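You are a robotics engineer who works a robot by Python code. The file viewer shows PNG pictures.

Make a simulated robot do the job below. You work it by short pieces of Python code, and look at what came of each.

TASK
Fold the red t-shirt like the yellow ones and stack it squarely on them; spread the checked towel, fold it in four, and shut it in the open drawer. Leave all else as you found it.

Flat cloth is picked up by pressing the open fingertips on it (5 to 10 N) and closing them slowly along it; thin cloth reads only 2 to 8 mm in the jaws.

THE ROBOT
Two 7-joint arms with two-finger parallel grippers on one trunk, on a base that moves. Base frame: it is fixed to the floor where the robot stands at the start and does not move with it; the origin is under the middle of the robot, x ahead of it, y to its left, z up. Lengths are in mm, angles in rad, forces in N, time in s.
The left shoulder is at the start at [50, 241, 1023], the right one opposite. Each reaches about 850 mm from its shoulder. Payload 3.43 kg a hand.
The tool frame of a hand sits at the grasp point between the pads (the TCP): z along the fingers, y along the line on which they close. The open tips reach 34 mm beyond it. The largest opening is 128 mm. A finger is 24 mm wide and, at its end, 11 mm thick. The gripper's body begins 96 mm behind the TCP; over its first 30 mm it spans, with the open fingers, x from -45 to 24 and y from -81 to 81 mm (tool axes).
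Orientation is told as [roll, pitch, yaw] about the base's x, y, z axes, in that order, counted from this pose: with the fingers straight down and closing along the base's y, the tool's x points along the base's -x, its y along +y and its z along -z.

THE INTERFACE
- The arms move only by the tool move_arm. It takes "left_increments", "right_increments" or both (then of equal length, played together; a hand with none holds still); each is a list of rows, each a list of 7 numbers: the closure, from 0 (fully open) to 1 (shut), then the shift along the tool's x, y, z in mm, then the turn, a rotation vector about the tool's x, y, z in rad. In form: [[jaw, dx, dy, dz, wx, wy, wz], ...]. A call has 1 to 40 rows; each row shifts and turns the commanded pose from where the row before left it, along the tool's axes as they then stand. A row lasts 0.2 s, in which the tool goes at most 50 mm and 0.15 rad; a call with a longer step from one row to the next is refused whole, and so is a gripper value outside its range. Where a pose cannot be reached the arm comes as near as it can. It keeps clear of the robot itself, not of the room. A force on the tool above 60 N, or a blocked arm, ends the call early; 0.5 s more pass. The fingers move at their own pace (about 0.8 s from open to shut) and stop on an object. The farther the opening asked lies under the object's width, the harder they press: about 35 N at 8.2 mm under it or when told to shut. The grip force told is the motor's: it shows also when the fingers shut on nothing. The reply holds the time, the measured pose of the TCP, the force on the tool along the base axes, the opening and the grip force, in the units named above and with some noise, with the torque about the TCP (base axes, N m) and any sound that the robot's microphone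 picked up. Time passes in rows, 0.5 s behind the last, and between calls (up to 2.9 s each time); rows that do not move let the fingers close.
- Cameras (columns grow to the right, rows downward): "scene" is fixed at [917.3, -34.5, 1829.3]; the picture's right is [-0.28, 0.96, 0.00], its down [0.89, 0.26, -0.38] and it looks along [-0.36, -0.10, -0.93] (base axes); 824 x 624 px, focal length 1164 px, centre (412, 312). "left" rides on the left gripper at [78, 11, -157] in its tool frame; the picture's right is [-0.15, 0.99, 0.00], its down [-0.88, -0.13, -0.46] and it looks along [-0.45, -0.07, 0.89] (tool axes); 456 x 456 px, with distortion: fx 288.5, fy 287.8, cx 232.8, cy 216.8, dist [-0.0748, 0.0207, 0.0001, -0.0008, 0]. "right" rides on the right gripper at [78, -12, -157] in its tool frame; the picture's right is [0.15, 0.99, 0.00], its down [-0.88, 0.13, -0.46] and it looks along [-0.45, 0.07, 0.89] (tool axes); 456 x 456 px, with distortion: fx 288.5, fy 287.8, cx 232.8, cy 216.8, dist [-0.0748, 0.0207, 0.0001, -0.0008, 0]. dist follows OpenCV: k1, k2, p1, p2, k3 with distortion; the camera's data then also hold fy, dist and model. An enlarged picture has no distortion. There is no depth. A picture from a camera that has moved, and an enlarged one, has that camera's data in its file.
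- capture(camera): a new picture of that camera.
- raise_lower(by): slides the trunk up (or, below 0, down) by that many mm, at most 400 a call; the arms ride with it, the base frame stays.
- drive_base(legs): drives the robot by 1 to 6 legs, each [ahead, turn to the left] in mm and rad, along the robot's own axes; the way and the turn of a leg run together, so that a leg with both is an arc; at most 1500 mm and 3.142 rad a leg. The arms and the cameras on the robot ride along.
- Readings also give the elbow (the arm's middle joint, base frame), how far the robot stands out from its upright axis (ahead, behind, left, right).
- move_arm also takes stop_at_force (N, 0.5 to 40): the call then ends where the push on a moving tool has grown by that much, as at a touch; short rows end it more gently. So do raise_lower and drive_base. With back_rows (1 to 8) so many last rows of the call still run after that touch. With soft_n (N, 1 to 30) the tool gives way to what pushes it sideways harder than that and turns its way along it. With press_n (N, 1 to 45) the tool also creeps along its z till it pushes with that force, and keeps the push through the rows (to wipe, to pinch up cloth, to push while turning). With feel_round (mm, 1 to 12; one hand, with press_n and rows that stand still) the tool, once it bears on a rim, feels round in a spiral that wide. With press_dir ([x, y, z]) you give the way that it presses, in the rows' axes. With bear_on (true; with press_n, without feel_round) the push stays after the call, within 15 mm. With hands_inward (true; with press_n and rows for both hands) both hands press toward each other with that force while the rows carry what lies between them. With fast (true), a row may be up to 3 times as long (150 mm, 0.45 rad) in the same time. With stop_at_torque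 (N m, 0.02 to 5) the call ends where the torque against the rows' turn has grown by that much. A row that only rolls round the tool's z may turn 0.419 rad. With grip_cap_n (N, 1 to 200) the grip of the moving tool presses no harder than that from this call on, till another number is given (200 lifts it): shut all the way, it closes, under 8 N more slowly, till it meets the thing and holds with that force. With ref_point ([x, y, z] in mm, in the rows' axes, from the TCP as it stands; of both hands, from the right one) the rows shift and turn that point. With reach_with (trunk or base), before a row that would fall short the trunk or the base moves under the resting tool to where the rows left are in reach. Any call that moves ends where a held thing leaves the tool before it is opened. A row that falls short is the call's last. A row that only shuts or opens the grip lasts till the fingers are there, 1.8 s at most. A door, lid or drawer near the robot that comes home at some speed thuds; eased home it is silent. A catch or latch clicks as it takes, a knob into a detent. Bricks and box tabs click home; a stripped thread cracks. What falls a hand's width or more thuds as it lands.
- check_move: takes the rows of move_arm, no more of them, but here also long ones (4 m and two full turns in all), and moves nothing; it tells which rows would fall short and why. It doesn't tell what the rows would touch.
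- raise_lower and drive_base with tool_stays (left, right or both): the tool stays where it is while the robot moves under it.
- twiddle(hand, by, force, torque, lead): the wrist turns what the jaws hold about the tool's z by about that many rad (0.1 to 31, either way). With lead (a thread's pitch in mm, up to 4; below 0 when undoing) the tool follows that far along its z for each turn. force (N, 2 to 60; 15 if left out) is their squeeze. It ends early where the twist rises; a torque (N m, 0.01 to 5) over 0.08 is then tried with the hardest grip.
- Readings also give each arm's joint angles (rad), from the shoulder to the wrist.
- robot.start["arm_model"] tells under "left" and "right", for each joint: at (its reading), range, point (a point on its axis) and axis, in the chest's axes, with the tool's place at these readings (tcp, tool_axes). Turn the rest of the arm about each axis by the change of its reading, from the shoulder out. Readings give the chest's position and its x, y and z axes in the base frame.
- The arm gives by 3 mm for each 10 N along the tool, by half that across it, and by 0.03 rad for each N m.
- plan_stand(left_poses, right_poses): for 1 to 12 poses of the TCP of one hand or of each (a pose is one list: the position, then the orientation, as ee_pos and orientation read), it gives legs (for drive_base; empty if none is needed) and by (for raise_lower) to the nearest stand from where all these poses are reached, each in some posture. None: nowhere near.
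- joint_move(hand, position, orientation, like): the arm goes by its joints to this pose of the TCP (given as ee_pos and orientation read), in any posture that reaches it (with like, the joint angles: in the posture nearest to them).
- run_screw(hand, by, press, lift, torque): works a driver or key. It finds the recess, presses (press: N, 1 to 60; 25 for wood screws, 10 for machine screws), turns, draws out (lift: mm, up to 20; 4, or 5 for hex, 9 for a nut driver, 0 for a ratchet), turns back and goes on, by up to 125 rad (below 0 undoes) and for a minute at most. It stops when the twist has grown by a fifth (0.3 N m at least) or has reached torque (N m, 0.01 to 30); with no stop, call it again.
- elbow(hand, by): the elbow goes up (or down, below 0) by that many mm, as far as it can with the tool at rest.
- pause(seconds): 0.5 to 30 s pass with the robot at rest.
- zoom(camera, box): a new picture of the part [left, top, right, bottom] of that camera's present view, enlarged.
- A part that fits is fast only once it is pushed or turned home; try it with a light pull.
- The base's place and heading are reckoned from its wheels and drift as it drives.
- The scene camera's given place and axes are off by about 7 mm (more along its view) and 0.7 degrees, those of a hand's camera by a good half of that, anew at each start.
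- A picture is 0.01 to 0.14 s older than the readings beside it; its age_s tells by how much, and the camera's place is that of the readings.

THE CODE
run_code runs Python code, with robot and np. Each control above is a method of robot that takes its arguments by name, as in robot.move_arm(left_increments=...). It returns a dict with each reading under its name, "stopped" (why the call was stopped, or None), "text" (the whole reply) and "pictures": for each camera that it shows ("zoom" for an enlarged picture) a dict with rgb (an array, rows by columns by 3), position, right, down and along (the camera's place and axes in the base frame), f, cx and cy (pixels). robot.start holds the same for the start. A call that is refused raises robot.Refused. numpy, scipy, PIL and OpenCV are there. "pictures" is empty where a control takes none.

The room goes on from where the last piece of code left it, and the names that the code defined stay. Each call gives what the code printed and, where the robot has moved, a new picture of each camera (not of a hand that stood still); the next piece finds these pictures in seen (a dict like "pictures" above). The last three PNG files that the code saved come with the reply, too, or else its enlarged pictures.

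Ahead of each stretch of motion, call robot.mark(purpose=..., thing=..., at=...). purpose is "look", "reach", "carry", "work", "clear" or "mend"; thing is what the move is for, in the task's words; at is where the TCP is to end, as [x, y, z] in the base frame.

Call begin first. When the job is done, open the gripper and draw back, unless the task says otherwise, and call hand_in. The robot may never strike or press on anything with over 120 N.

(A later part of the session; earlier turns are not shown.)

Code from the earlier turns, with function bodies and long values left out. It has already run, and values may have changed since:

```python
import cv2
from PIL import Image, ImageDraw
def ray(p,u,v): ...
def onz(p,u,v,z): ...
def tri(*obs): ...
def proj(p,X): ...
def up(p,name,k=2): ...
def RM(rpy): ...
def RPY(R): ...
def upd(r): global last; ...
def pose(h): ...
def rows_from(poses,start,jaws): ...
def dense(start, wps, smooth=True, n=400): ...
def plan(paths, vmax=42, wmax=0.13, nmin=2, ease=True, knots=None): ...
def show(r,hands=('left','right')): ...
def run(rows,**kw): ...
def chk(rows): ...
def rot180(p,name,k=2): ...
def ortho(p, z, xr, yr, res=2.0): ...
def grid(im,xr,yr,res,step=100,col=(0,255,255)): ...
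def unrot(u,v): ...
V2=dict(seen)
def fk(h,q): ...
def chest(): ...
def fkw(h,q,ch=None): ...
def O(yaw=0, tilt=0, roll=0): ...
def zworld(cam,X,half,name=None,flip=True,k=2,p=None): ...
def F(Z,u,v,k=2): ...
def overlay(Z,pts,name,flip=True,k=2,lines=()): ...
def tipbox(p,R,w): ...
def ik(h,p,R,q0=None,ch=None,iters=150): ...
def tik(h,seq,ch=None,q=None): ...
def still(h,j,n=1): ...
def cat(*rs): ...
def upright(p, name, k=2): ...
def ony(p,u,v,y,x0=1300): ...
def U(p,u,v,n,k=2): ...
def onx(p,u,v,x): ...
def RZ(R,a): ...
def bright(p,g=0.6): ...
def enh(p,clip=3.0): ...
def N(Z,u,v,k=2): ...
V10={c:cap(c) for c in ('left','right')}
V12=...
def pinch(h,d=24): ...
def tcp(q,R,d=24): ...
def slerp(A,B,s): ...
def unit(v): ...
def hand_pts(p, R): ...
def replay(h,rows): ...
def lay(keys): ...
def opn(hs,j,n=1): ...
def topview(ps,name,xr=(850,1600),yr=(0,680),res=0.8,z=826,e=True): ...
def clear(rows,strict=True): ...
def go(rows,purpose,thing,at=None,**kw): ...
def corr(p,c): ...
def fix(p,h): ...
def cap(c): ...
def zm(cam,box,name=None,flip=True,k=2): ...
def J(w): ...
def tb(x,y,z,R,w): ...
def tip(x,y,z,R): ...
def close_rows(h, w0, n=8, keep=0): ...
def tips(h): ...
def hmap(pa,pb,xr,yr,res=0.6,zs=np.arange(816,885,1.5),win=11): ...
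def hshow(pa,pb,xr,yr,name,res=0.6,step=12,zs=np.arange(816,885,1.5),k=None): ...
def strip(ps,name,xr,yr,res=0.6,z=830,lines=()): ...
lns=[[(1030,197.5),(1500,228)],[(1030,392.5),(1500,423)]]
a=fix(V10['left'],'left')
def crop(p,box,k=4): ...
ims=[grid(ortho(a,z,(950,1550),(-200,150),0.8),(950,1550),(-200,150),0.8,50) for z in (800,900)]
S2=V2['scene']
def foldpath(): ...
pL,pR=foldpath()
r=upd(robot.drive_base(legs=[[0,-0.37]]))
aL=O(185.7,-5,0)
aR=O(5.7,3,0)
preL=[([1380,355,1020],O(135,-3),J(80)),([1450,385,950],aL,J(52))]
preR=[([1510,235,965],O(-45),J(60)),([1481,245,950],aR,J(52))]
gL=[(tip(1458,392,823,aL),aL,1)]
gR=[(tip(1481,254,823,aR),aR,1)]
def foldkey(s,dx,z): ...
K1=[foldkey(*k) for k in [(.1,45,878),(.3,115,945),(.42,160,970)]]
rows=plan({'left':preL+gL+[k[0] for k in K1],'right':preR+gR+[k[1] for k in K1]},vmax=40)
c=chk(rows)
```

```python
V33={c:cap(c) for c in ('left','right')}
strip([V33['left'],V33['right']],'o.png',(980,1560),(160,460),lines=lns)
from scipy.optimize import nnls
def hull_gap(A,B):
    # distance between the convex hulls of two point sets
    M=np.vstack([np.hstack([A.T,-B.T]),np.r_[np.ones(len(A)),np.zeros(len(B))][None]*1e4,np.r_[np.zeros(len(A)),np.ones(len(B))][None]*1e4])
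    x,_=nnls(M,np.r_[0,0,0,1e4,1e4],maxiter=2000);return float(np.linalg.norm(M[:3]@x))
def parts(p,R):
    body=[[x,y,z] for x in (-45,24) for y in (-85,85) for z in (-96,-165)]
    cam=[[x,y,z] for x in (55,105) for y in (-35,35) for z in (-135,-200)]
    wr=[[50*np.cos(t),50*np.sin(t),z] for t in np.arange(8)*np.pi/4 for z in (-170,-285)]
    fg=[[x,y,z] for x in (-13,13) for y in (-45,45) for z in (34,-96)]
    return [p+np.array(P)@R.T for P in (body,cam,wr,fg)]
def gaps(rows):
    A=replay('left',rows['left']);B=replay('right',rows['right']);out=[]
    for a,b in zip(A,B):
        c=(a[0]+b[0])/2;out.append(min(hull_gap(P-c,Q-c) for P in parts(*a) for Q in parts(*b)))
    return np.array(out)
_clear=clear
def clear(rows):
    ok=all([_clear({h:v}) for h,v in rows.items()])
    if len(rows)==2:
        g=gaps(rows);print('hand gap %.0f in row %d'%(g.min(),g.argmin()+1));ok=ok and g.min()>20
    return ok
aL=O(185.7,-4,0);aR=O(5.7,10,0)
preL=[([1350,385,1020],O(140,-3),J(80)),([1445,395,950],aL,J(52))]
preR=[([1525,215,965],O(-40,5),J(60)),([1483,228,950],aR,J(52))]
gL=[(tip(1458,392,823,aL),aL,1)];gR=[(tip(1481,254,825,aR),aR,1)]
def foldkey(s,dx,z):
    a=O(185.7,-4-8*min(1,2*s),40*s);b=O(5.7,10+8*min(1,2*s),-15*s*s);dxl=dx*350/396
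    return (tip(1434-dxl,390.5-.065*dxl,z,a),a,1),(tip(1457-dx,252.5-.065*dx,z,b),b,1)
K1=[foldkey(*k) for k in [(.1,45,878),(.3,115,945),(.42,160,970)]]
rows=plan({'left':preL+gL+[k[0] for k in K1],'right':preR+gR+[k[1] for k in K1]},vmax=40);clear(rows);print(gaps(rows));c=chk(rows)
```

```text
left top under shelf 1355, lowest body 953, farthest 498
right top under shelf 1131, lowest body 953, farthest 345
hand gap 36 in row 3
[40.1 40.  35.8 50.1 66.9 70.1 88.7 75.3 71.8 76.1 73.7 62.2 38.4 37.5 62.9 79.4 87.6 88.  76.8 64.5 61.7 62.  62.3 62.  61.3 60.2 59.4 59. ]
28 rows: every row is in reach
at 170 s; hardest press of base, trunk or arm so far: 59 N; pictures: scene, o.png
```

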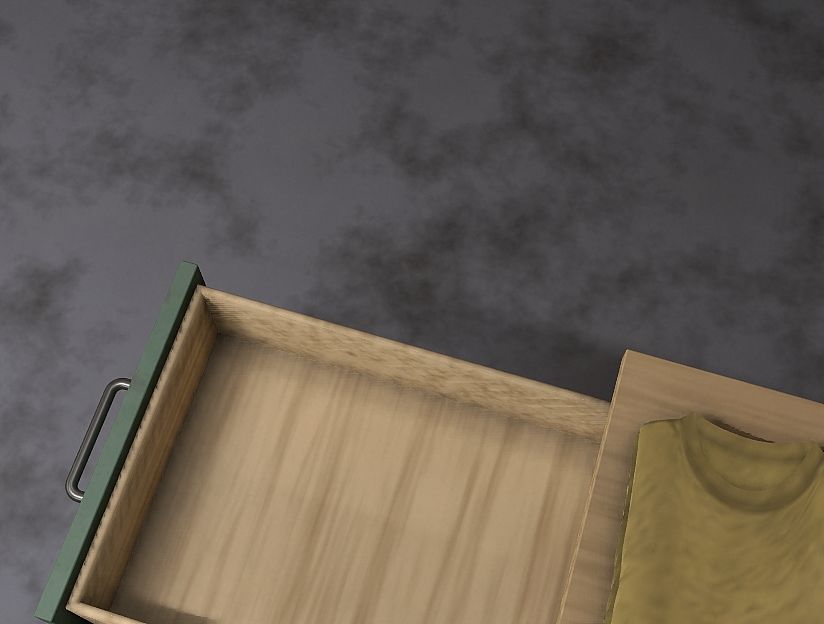

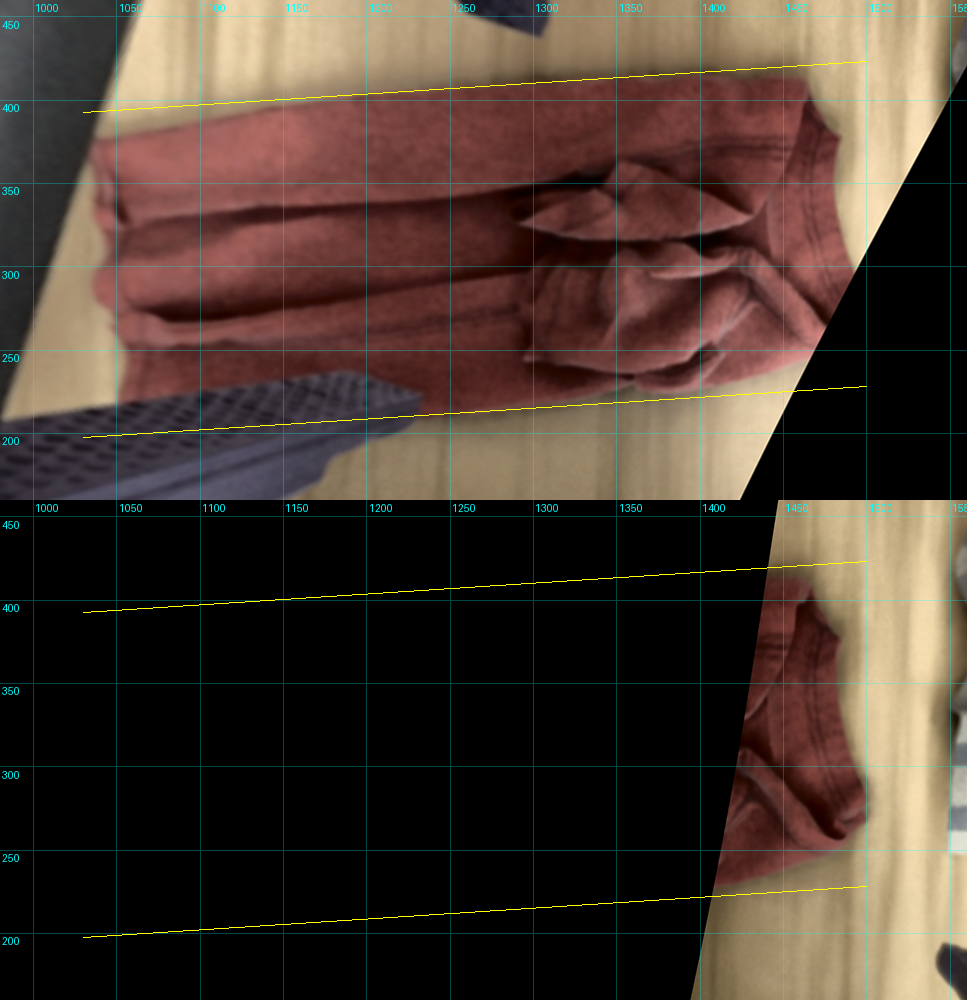

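```python
preL[-1]=(tip(1450,397,890,aL),aL,J(54));preR[-1]=(tip(1478,252,890,aR),aR,J(54))
rows=plan({'left':preL,'right':preR},vmax=36)
r=go(rows,'reach','red t-shirt')
V34={c:cap(c) for c in ('left','right')}
Zl=zworld('left',[1455,385,835],65,p=V34['left']);overlay(enh(Zl),[],'a.png',flip=False,lines=tb(1453,396,824,aL,54)+tb(1453,396,845,aL,54)[:2])
Zr=zworld('right',[1475,262,830],65,p=V34['right']);overlay(enh(Zr),[],'b.png',lines=tb(1478,259,824,aR,54))
```

```text
left top under shelf 1358, lowest body 1017, farthest 498
right top under shelf 1128, lowest body 1014, farthest 344
hand gap 35 in row 12
16 rows: every row is in reach
t 173.7 stopped: None
  left [1450.1, 394.3, 923.5] [0.002, 0.075, -1.505] F [-0.4, -1.1, 0.4] w 52.8 g 0.1 elb [1178.0, 256.0, 1197.0]
  right [1478.1, 246.1, 923.4] [0.0, -0.173, 1.635] F [2.8, 0.6, 0.1] w 55.4 g 0.1 elb [1702.0, 14.0, 1225.0]
   left joints allow a turn about the tool's z of: [4.189, -1.745] | right joints allow a turn about the tool's z of: [5.236, -0.698] | hardest press of base, trunk or arm so far: 59 N | stops so far: 2, the hardest at 71 N
at 174 s; hardest press of base, trunk or arm so far: 59 N; pictures: scene, right, left, a.png, b.png
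```

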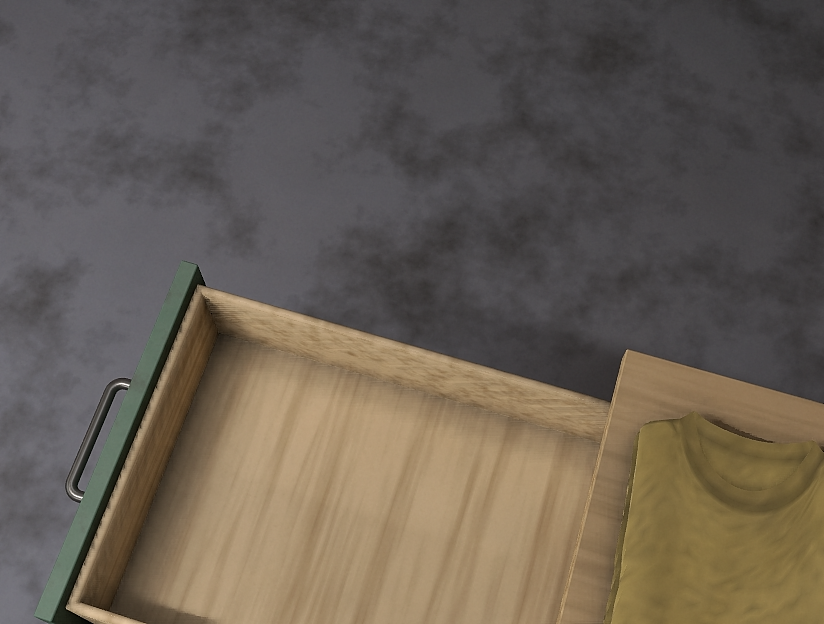

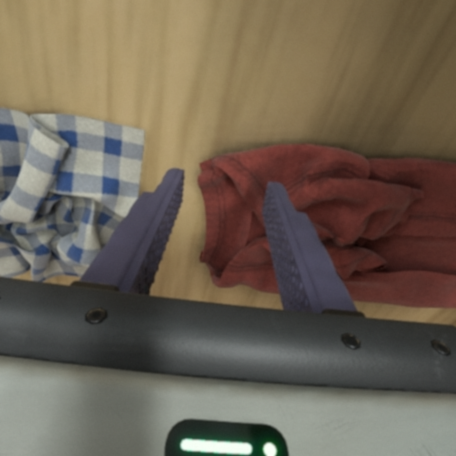

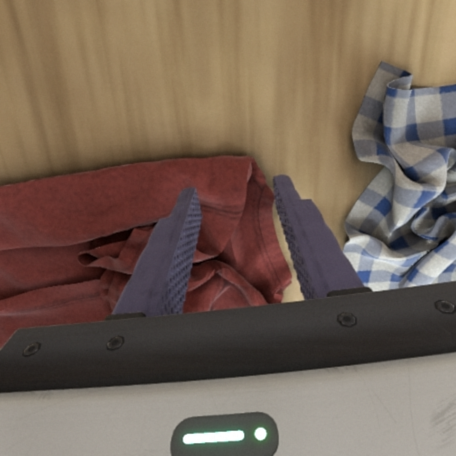

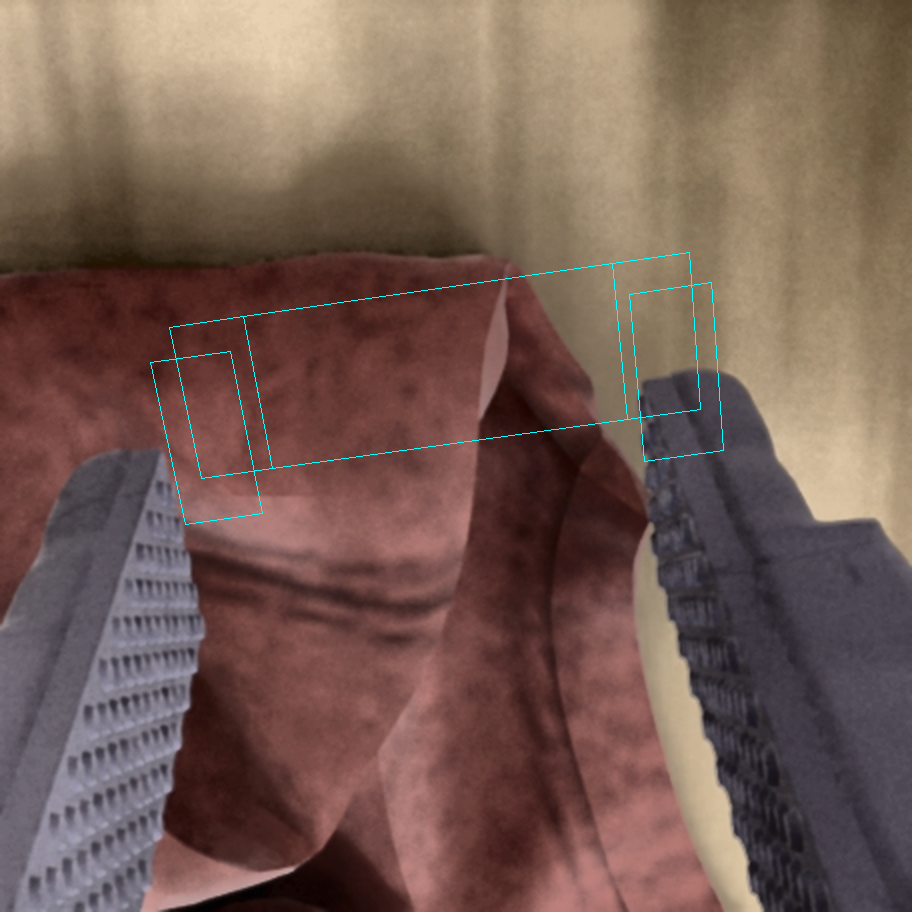

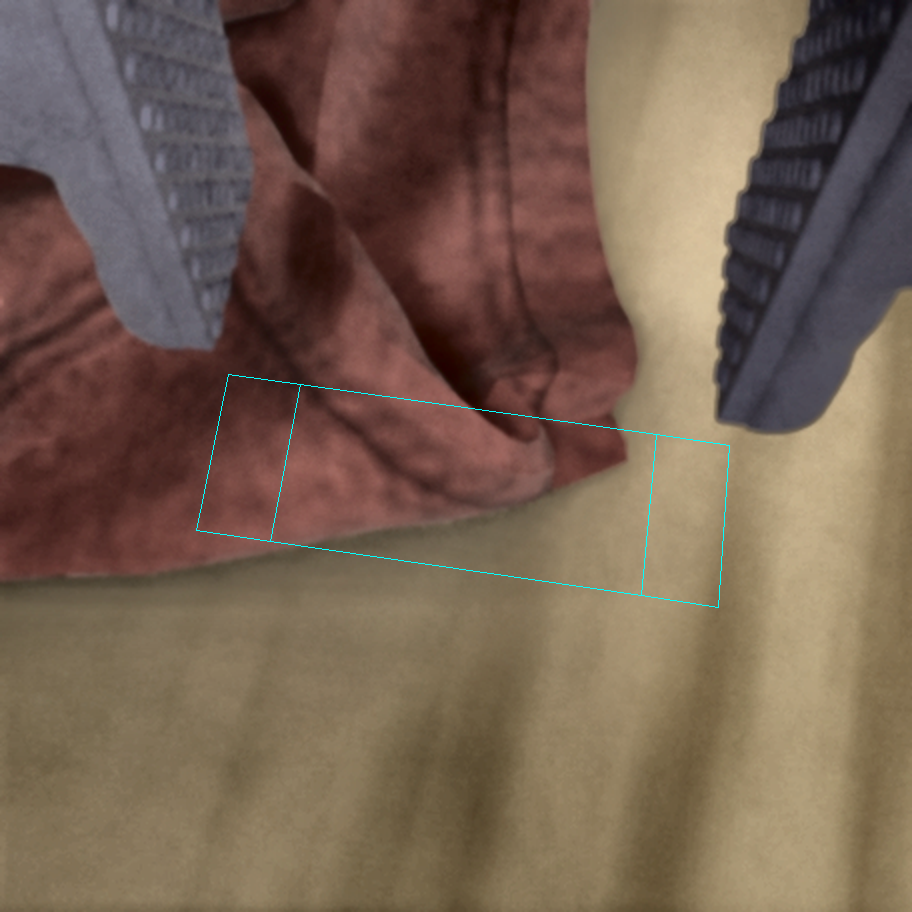

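```python
b=O(5.7,16,0)
rows=plan({'right':[(tip(1462,274,862,b),b,J(42)),(tip(1461,279,835,b),b,J(42))]},vmax=16)
rows=cat(rows,{'right':[[J(20),0,0,0,0,0,0],[1,0,0,0,0,0,0]]})
print(gaps({'right':rows['right'],'left':[[0,0,0,0,0,0,0]]*len(rows['right'])}))
r=go(rows,'mend','red t-shirt',grip_cap_n=30)
rows=plan({'right':[(tip(1463,262,842,b),b,1),(tip(1464,243,836,b),b,1)]},vmax=10)
r=go(rows,'mend','red t-shirt')
V35={c:cap(c) for c in ('left','right')}
Zr=zworld('right',[1445,250,830],85,p=V35['right']);overlay(enh(Zr),[],'b.png',lines=[[[1300,219,824],[1500,232,824]]])
```

```text
[66.2 62.5 63.3 64.5 65.9 65.9 65.9]
right top under shelf 0, lowest body 953, farthest 300
7 rows: every row is in reach
t 177.0 stopped: None
  right [1461.7, 270.1, 868.0] [-0.004, -0.281, 1.635] F [0.8, 1.7, 0.1] w 2.3 g 34.5 elb [1689.0, 32.0, 1195.0]
   right joints allow a turn about the tool's z of: [5.236, -0.873] | hardest press of base, trunk or arm so far: 59 N | stops so far: 2, the hardest at 71 N
right top under shelf 0, lowest body 954, farthest 297
5 rows: every row is in reach
t 178.5 stopped: None
  right [1465.0, 233.2, 868.2] [0.005, -0.281, 1.634] F [1.2, 0.2, -0.3] w 2.3 g 35.0 elb [1706.0, 16.0, 1204.0]
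   right joints allow a turn about the tool's z of: [5.585, -0.873] | hardest press of base, trunk or arm so far: 59 N | stops so far: 2, the hardest at 71 N
at 179 s; hardest press of base, trunk or arm so far: 59 N; pictures: scene, right, b.png
```

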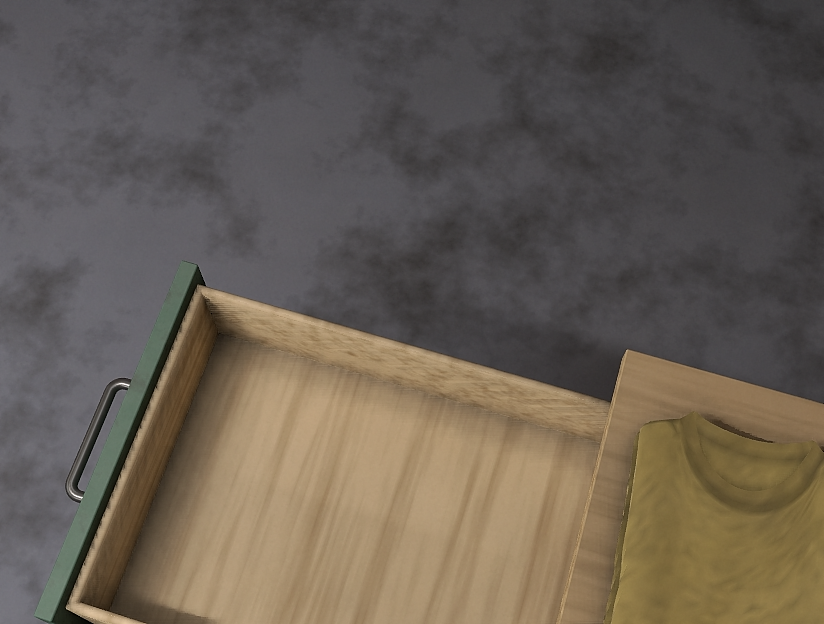

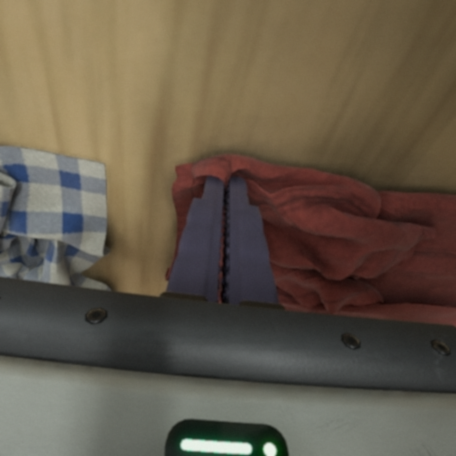

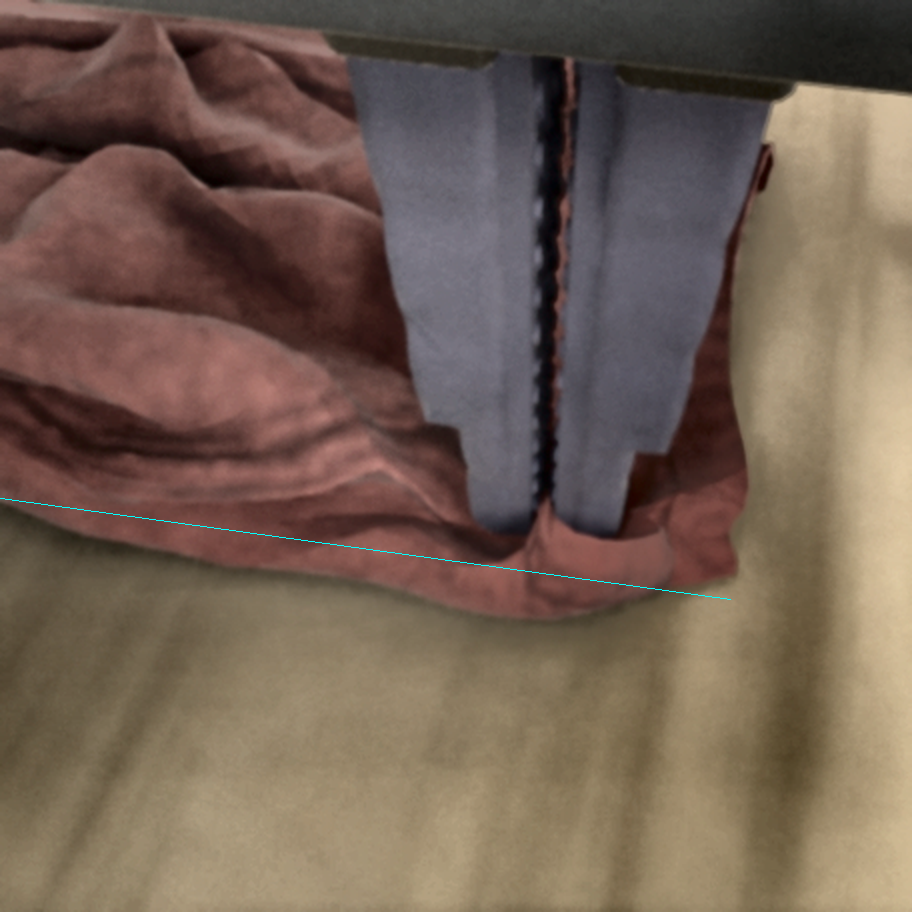

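```python
strip([V34['left'],V35['left'],V35['right']],'o.png',(1280,1560),(190,450),res=0.5,z=826,lines=lns)
im=np.array(Image.open('o.png'));h=im.shape[0]//3;Image.fromarray(np.hstack([im[:h],im[h:2*h],im[2*h:]])).save('o.png')
```

```text
at 179 s; hardest press of base, trunk or arm so far: 59 N; pictures: o.png
```

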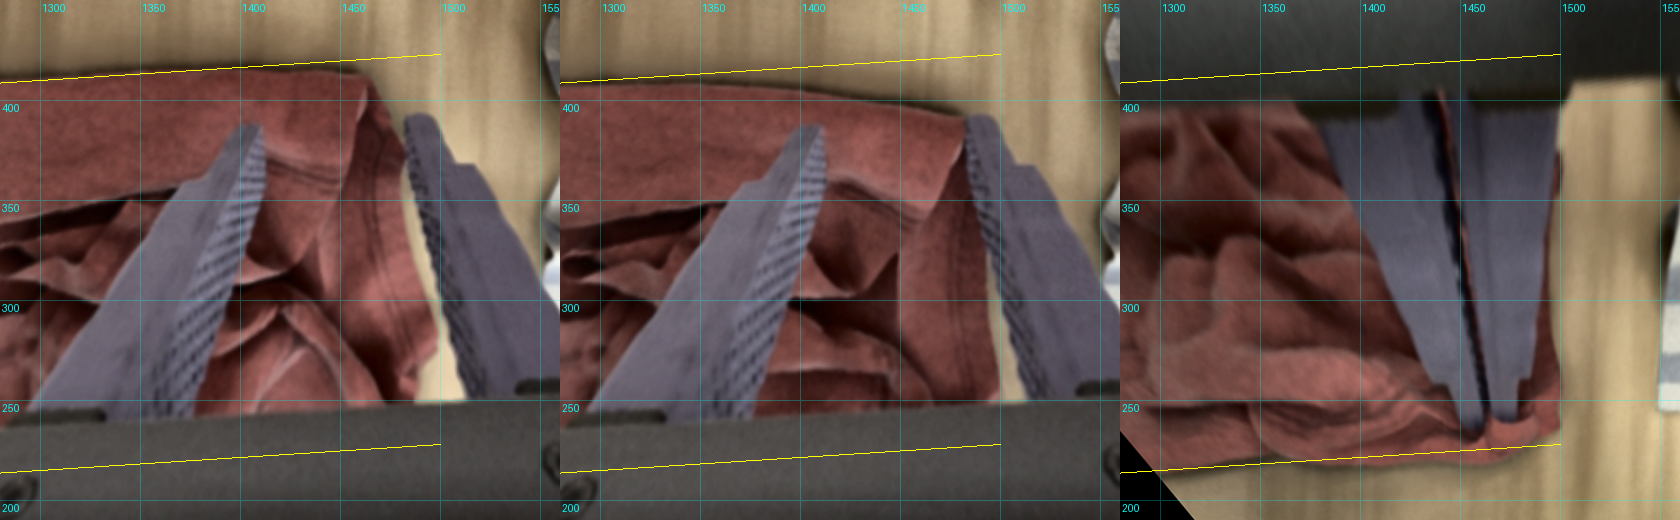

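```python
aL=O(178,-3,0)
rows=plan({'left':[(tip(1471,380,868,aL),aL,J(54))]},vmax=14)
print(gaps({'left':rows['left'],'right':[[0,0,0,0,0,0,0]]*len(rows['left'])}))
r=go(rows,'reach','red t-shirt')
V36={'left':cap('left')}
Zl=zworld('left',[1470,365,835],65,p=V36['left']);overlay(enh(Zl),[],'a.png',flip=False,lines=tb(1473,379,824,aL,54))
```

```text
[91.  80.8 70.9]
left top under shelf 1230, lowest body 995, farthest 492
3 rows: every row is in reach
t 179.6 stopped: None
  left [1470.8, 378.3, 902.0] [-0.002, 0.051, -1.641] F [-1.4, -1.4, 0.8] w 52.8 g 0.2 elb [1197.0, 249.0, 1180.0]
   left joints allow a turn about the tool's z of: [4.189, -1.92] | hardest press of base, trunk or arm so far: 59 N | stops so far: 2, the hardest at 71 N
at 180 s; hardest press of base, trunk or arm so far: 59 N; pictures: scene, left, a.png
```

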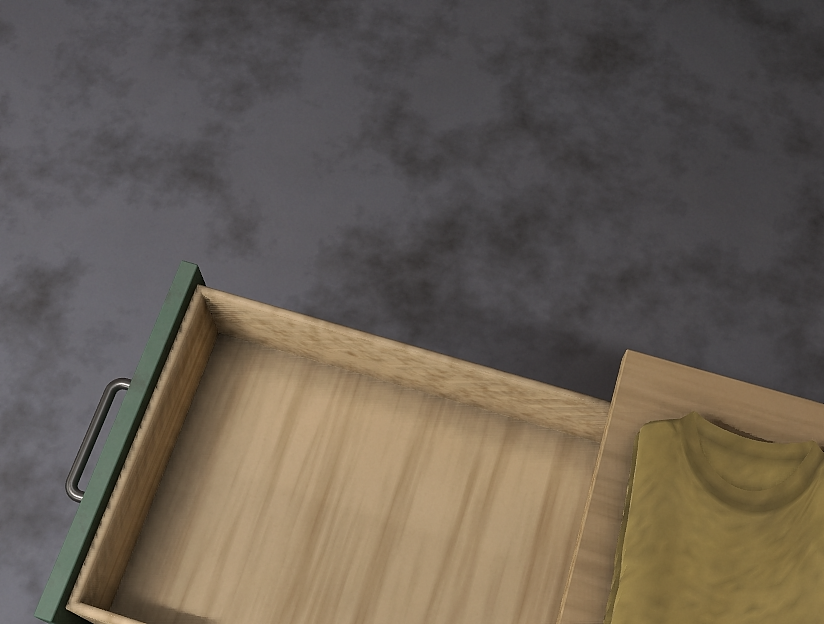

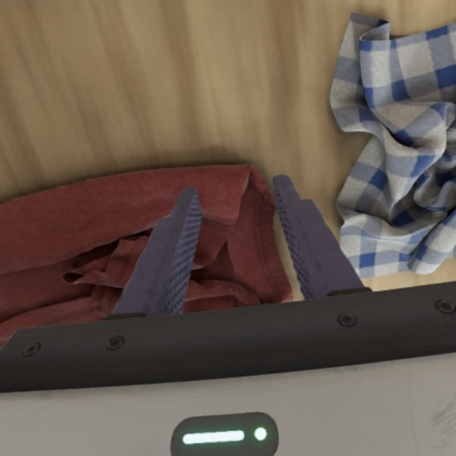

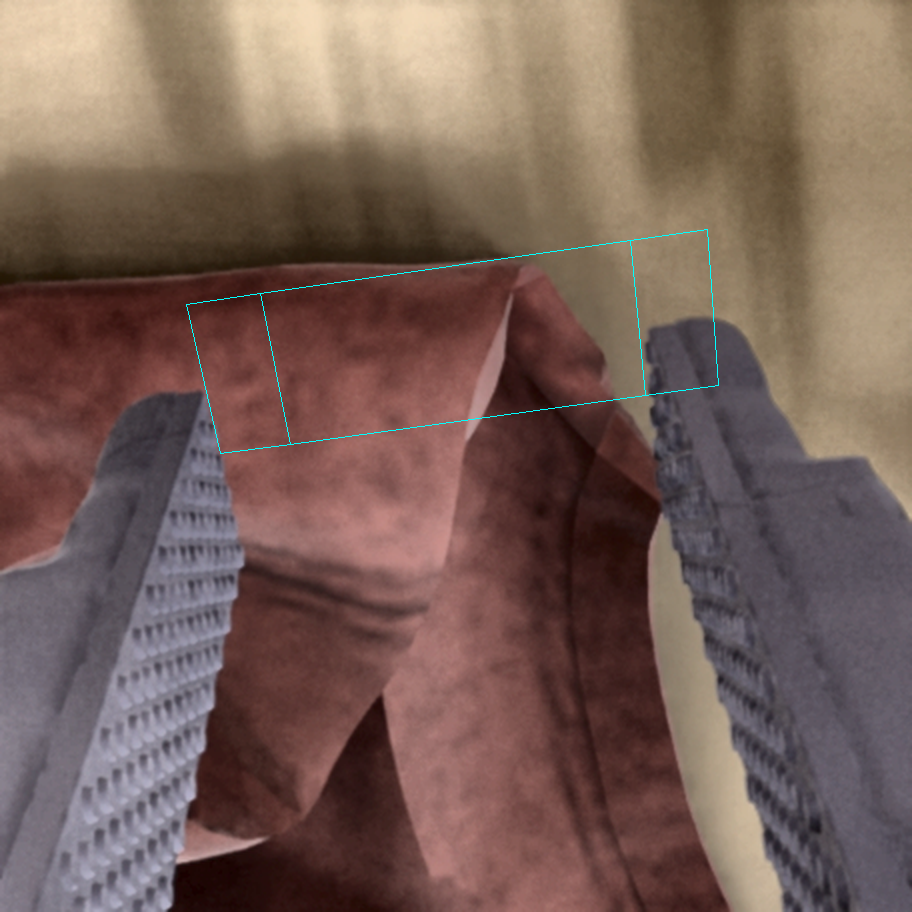

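```python
rows=plan({'left':[(tip(1473,377,829,aL),aL,J(54))]},vmax=14)
r=go(rows,'reach','red t-shirt')
print(pose('left')[1][:,1])
r=run(close_rows('left',54,8,keep=-1),press_n=7,grip_cap_n=35)
V37={c:cap(c) for c in ('left','right')}
Zl=zworld('left',pinch('left'),65,p=V37['left']);overlay(enh(Zl),[],'a.png',flip=False)
print(tips('left'),tips('right'))
```

```text
left top under shelf 1206, lowest body 956, farthest 482
3 rows: every row is in reach
t 180.7 stopped: None
  left [1473.7, 375.1, 863.0] [-0.003, 0.049, -1.639] F [-1.5, -1.4, 0.4] w 52.8 g 0.3 elb [1203.0, 247.0, 1159.0]
   left joints allow a turn about the tool's z of: [4.189, -1.92] | hardest press of base, trunk or arm so far: 59 N | stops so far: 2, the hardest at 71 N
[ 1.  -0.1 -0. ]
t 183.3 stopped: None
  left [1451.3, 376.5, 858.7] [0.007, 0.052, -1.644] F [0.7, -2.4, 7.4] w 4.9 g 34.9 elb [1175.0, 261.0, 1164.0]
   left joints allow a turn about the tool's z of: [4.189, -1.745] | hardest press of base, trunk or arm so far: 59 N | stops so far: 2, the hardest at 71 N
[1451.7  378.2  824.7] [1464.   242.4  835.7]
at 183 s; hardest press of base, trunk or arm so far: 59 N; pictures: scene, left, a.png
```

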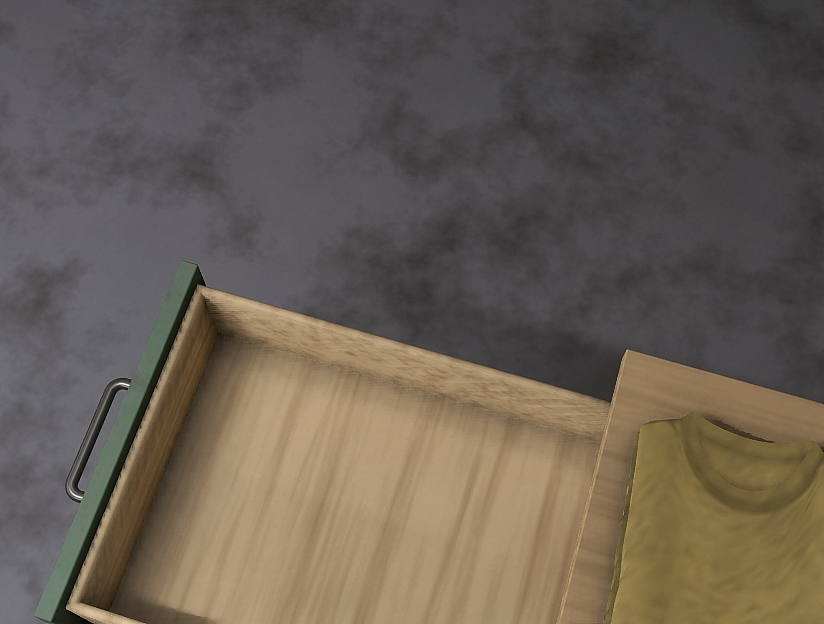

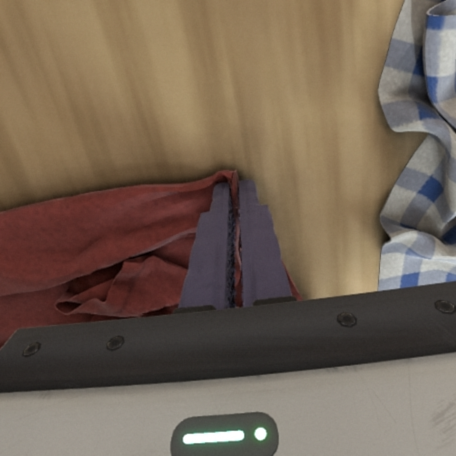

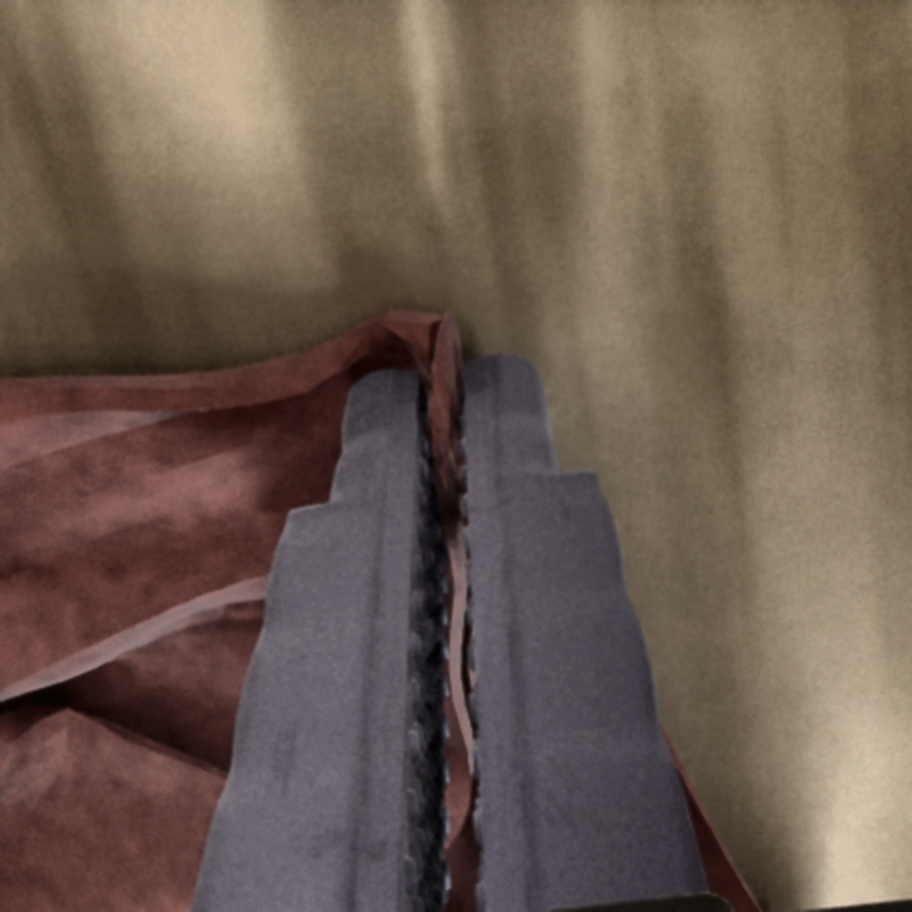

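```python
pL=[];pR=[]
for s,(xl,yl,zl),(xr_,yr_,zr) in [(.1,(1412,378,876),(1423,237,881)),(.3,(1345,378,942),(1352,229,944)),(.45,(1298,377,968),(1303,224,968))]:
    a=O(180,-3-10*min(1,2*s),40*s);b=O(2,16+4*min(1,2*s),-15*s*s)
    pL.append((tip(xl,yl,zl,a),a,1));pR.append((tip(xr_,yr_,zr,b),b,1))
rows=plan({'left':pL,'right':pR},vmax=20,wmax=0.08)
r=go(rows,'work','red t-shirt')
V38={c:cap(c) for c in ('left','right')}
up(enh(V38['left'],2),'l.png');rot180(enh(V38['right'],2),'r.png');print(r['left_joint angles'],r['right_joint angles'])
```

```text
left top under shelf 1283, lowest body 956, farthest 480
right top under shelf 0, lowest body 958, farthest 262
hand gap 66 in row 1
12 rows: every row is in reach
t 186.2 stopped: None
  left [1286.6, 370.7, 996.7] [0.307, 0.204, -1.606] F [1.3, -3.0, -0.4] w 4.7 g 35.2 elb [923.9, 247.0, 1231.0]
  right [1300.3, 213.4, 999.4] [-0.058, -0.342, 1.58] F [2.1, 2.1, -0.6] w 2.3 g 34.8 elb [1573.0, 63.0, 1282.0]
   left joints allow a turn about the tool's z of: [4.189, -1.745] | right joints allow a turn about the tool's z of: [4.712, -1.222] | hardest press of base, trunk or arm so far: 59 N | stops so far: 2, the hardest at 71 N
[1.974, 0.859, -1.868, 1.878, -1.445, 1.161, 1.328] [2.014, -0.045, -1.691, 1.81, -1.518, 1.347, -1.672]
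at 186 s; hardest press of base, trunk or arm so far: 59 N; pictures: scene, right, left, l.png, r.png
```

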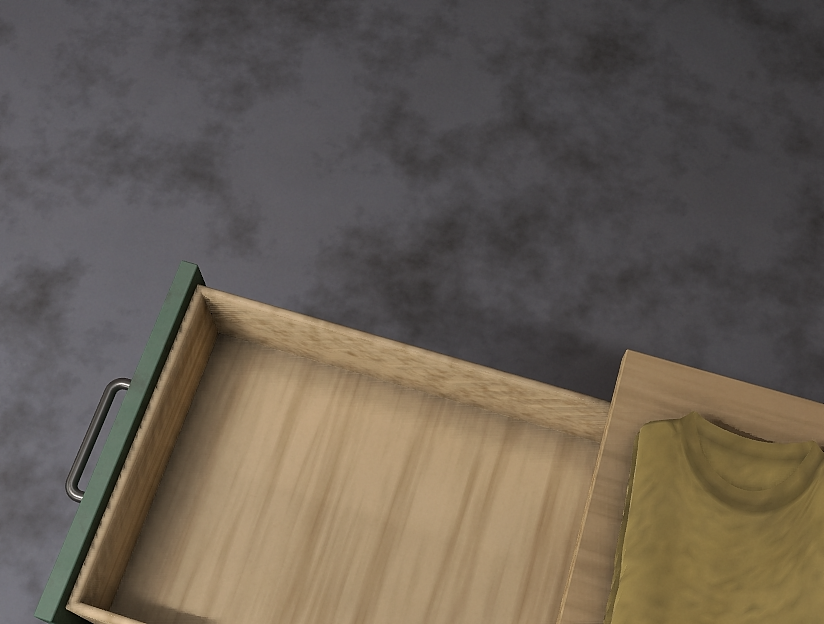

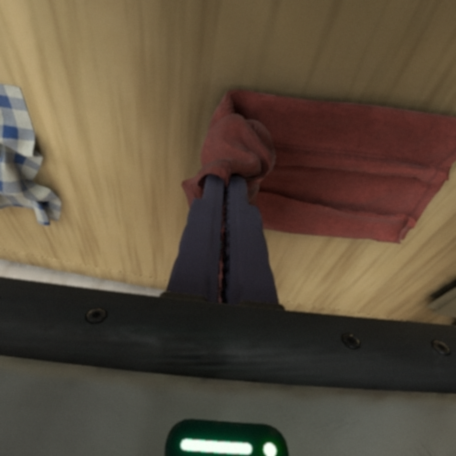

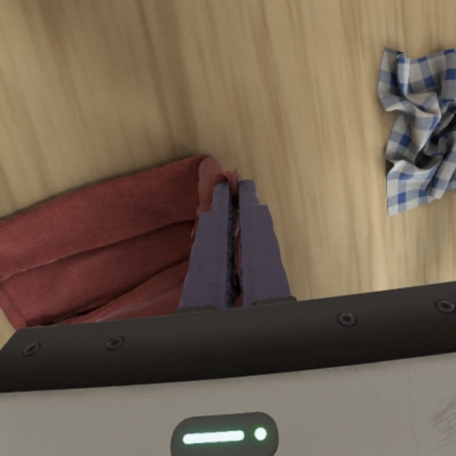

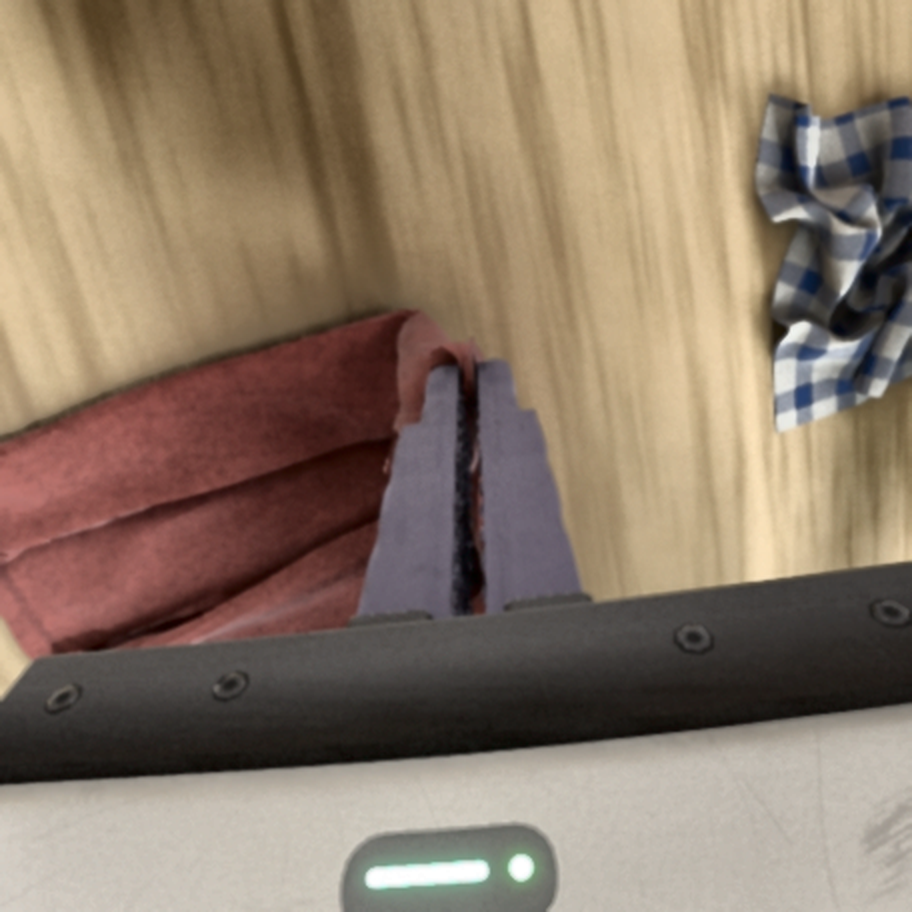

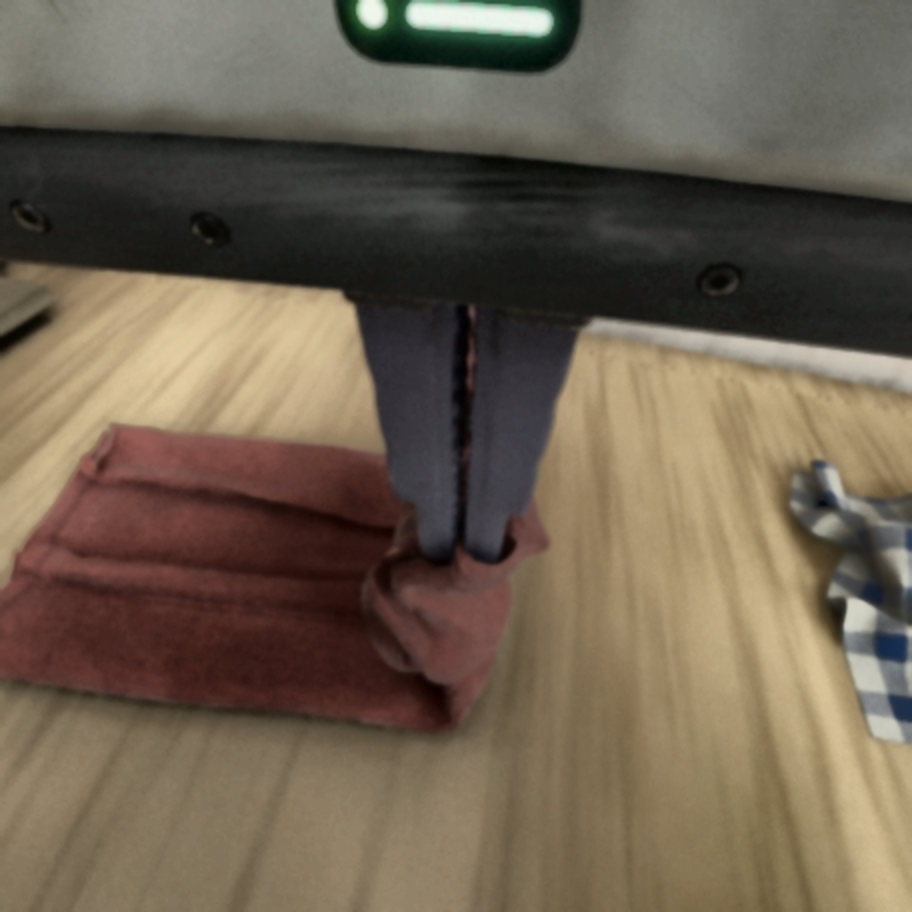

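```python
robot.mark(purpose='work',thing='red t-shirt',at=[1300,213,999])
r=upd(robot.drive_base(legs=[[0,0.62]],tool_stays='both'));show(r);print(r['robot x, y, heading'],r['chest position'],r['left_joint angles'],r['right_joint angles'])
V39={c:cap(c) for c in ('left','right')}
strip([V39['left'],V39['right']],'o.png',(980,1400),(140,460),z=828,lines=lns)
Z=zworld('right',[1295,225,900],90,p=V39['right']);overlay(enh(Z),[],'a.png')
```

```text
t 192.2 stopped: None
  left [1297.0, 370.3, 996.7] [0.307, 0.202, -1.62] F [1.2, -4.2, -0.9] w 4.7 g 35.6 elb [990.0, 140.0, 1216.0]
  right [1308.4, 212.0, 999.4] [-0.049, -0.344, 1.557] F [-0.5, 2.8, 0.1] w 2.3 g 34.9 elb [1581.0, 194.0, 1292.0]
   hardest press of base, trunk or arm so far: 59 N | stops so far: 2, the hardest at 71 N
[1254.3, -163.0, 1.781] [1255.8, -162.7, 1151.9] [1.787, -0.075, -1.679, 1.101, -1.285, 1.196, 0.869] [2.133, 0.571, -1.829, 2.323, -1.492, 1.463, -1.213]
at 193 s; hardest press of base, trunk or arm so far: 59 N; pictures: scene, right, left, o.png, a.png
```

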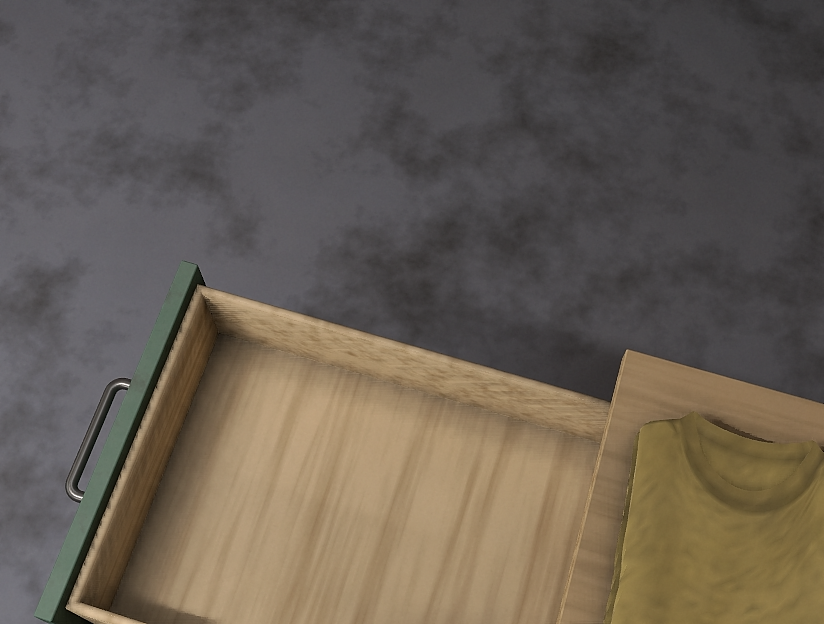

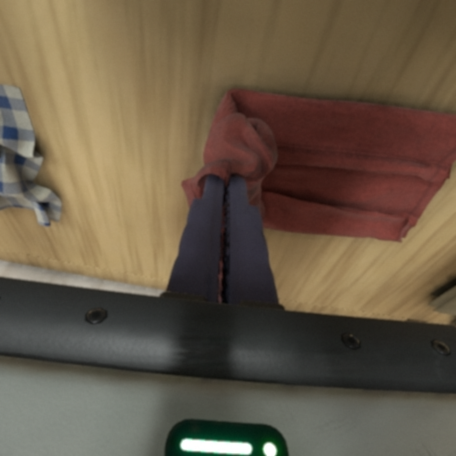

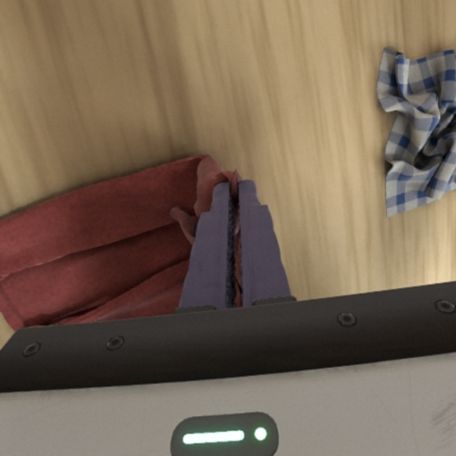

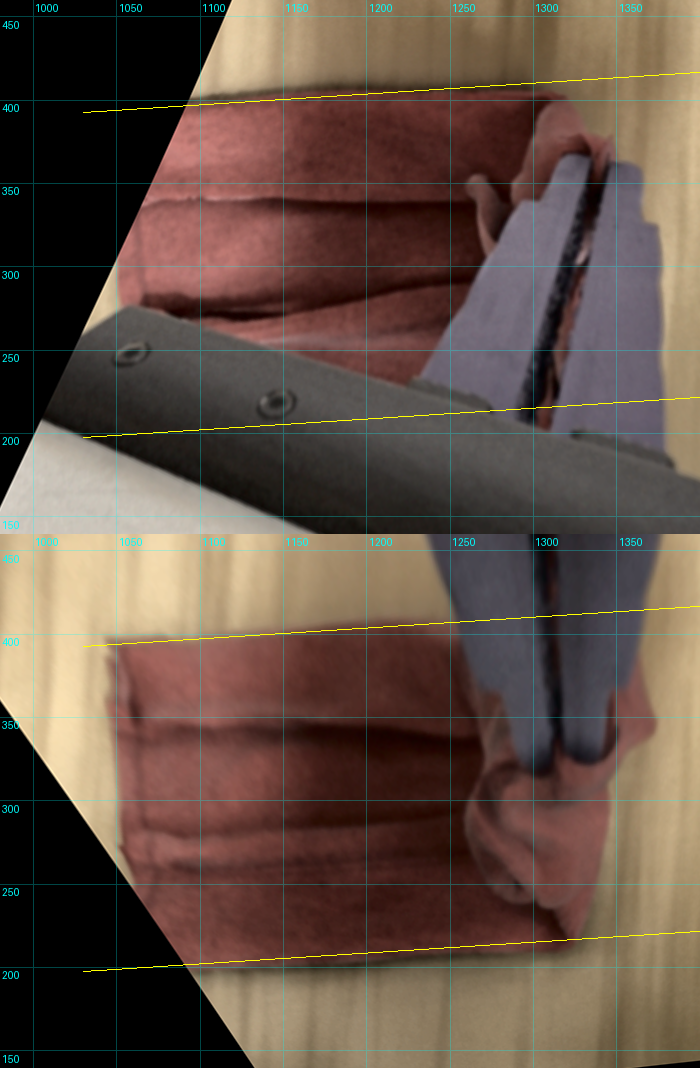

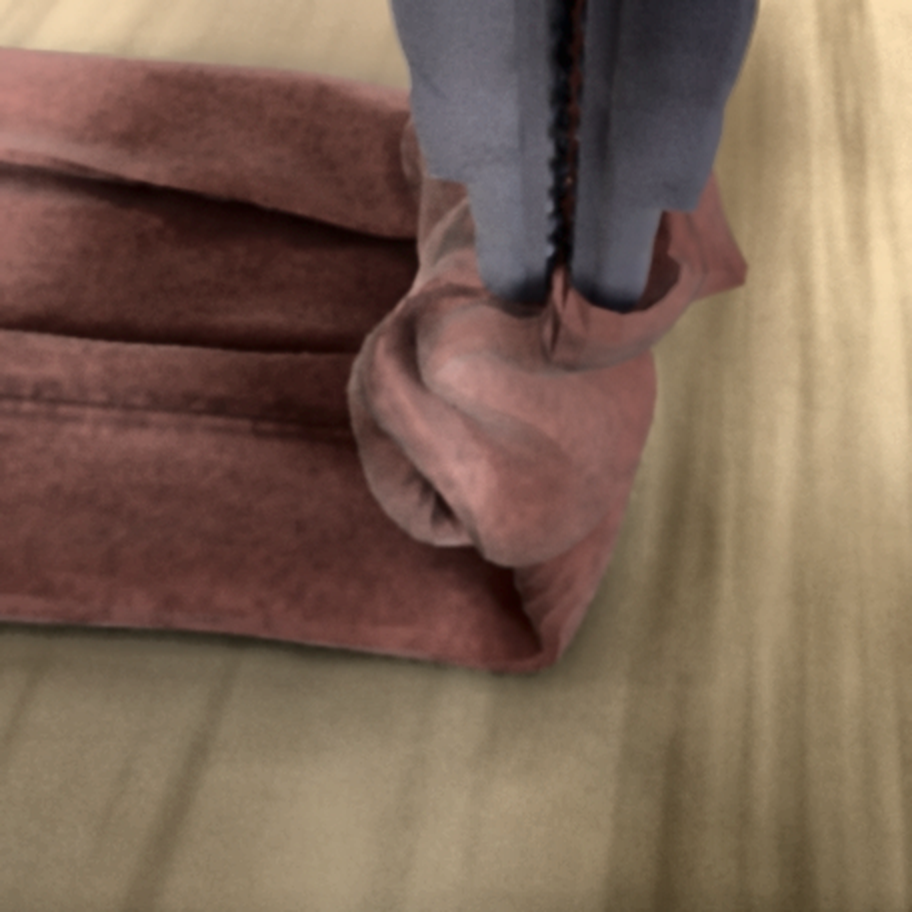

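```python
pL=[];pR=[]
for s,x,z,dy in [(.6,1215,972,4),(.82,1120,925,1),(1,1064,850,0)]:
    a=O(181,-13+8*(s-.45)/.55,40*s);b=O(2,20-10*(s-.45)/.55,-3-14*(s-.45)/.55)
    pL.append((tip(x,376+dy,z,a),a,1));pR.append((tip(x+2,218+dy,z,b),b,1))
rows=plan({'left':pL,'right':pR},vmax=20,wmax=0.08)
r=go(rows,'work','red t-shirt')
V40={c:cap(c) for c in ('left','right')}
up(enh(V40['left'],2),'l.png');rot180(enh(V40['right'],2),'r.png')
strip([V40['left'],V40['right']],'o.png',(950,1350),(140,460),z=835,lines=lns)
```

```text
left top under shelf 1283, lowest body 891, farthest 461
right top under shelf 0, lowest body 944, farthest 280
hand gap 77 in row 17
17 rows: right hand would fall short: row 14, 15, 16, 17 (row 14: the arm would meet the robot's body; short by 10.0 mm and 0.017 rad; no clear posture reaches the last pose from here; it does with the tool turned by [-0.175, 0.192, -0.017] rad about the base axes; with reach_with the robot looks for a place from which the rows are in reach)
Traceback (most recent call last):
  File "code81", line 7, in <module>
    r=go(rows,'work','red t-shirt')
  File "code51", line 25, in go
    if not ok or 'every row' not in c['text']: raise RuntimeError('not run')
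                                               ^^^^^^^^^^^^^^^^^^^^^^^^^^^^^
RuntimeError: not run
at 193 s; hardest press of base, trunk or arm so far: 59 N; pictures: scene
```

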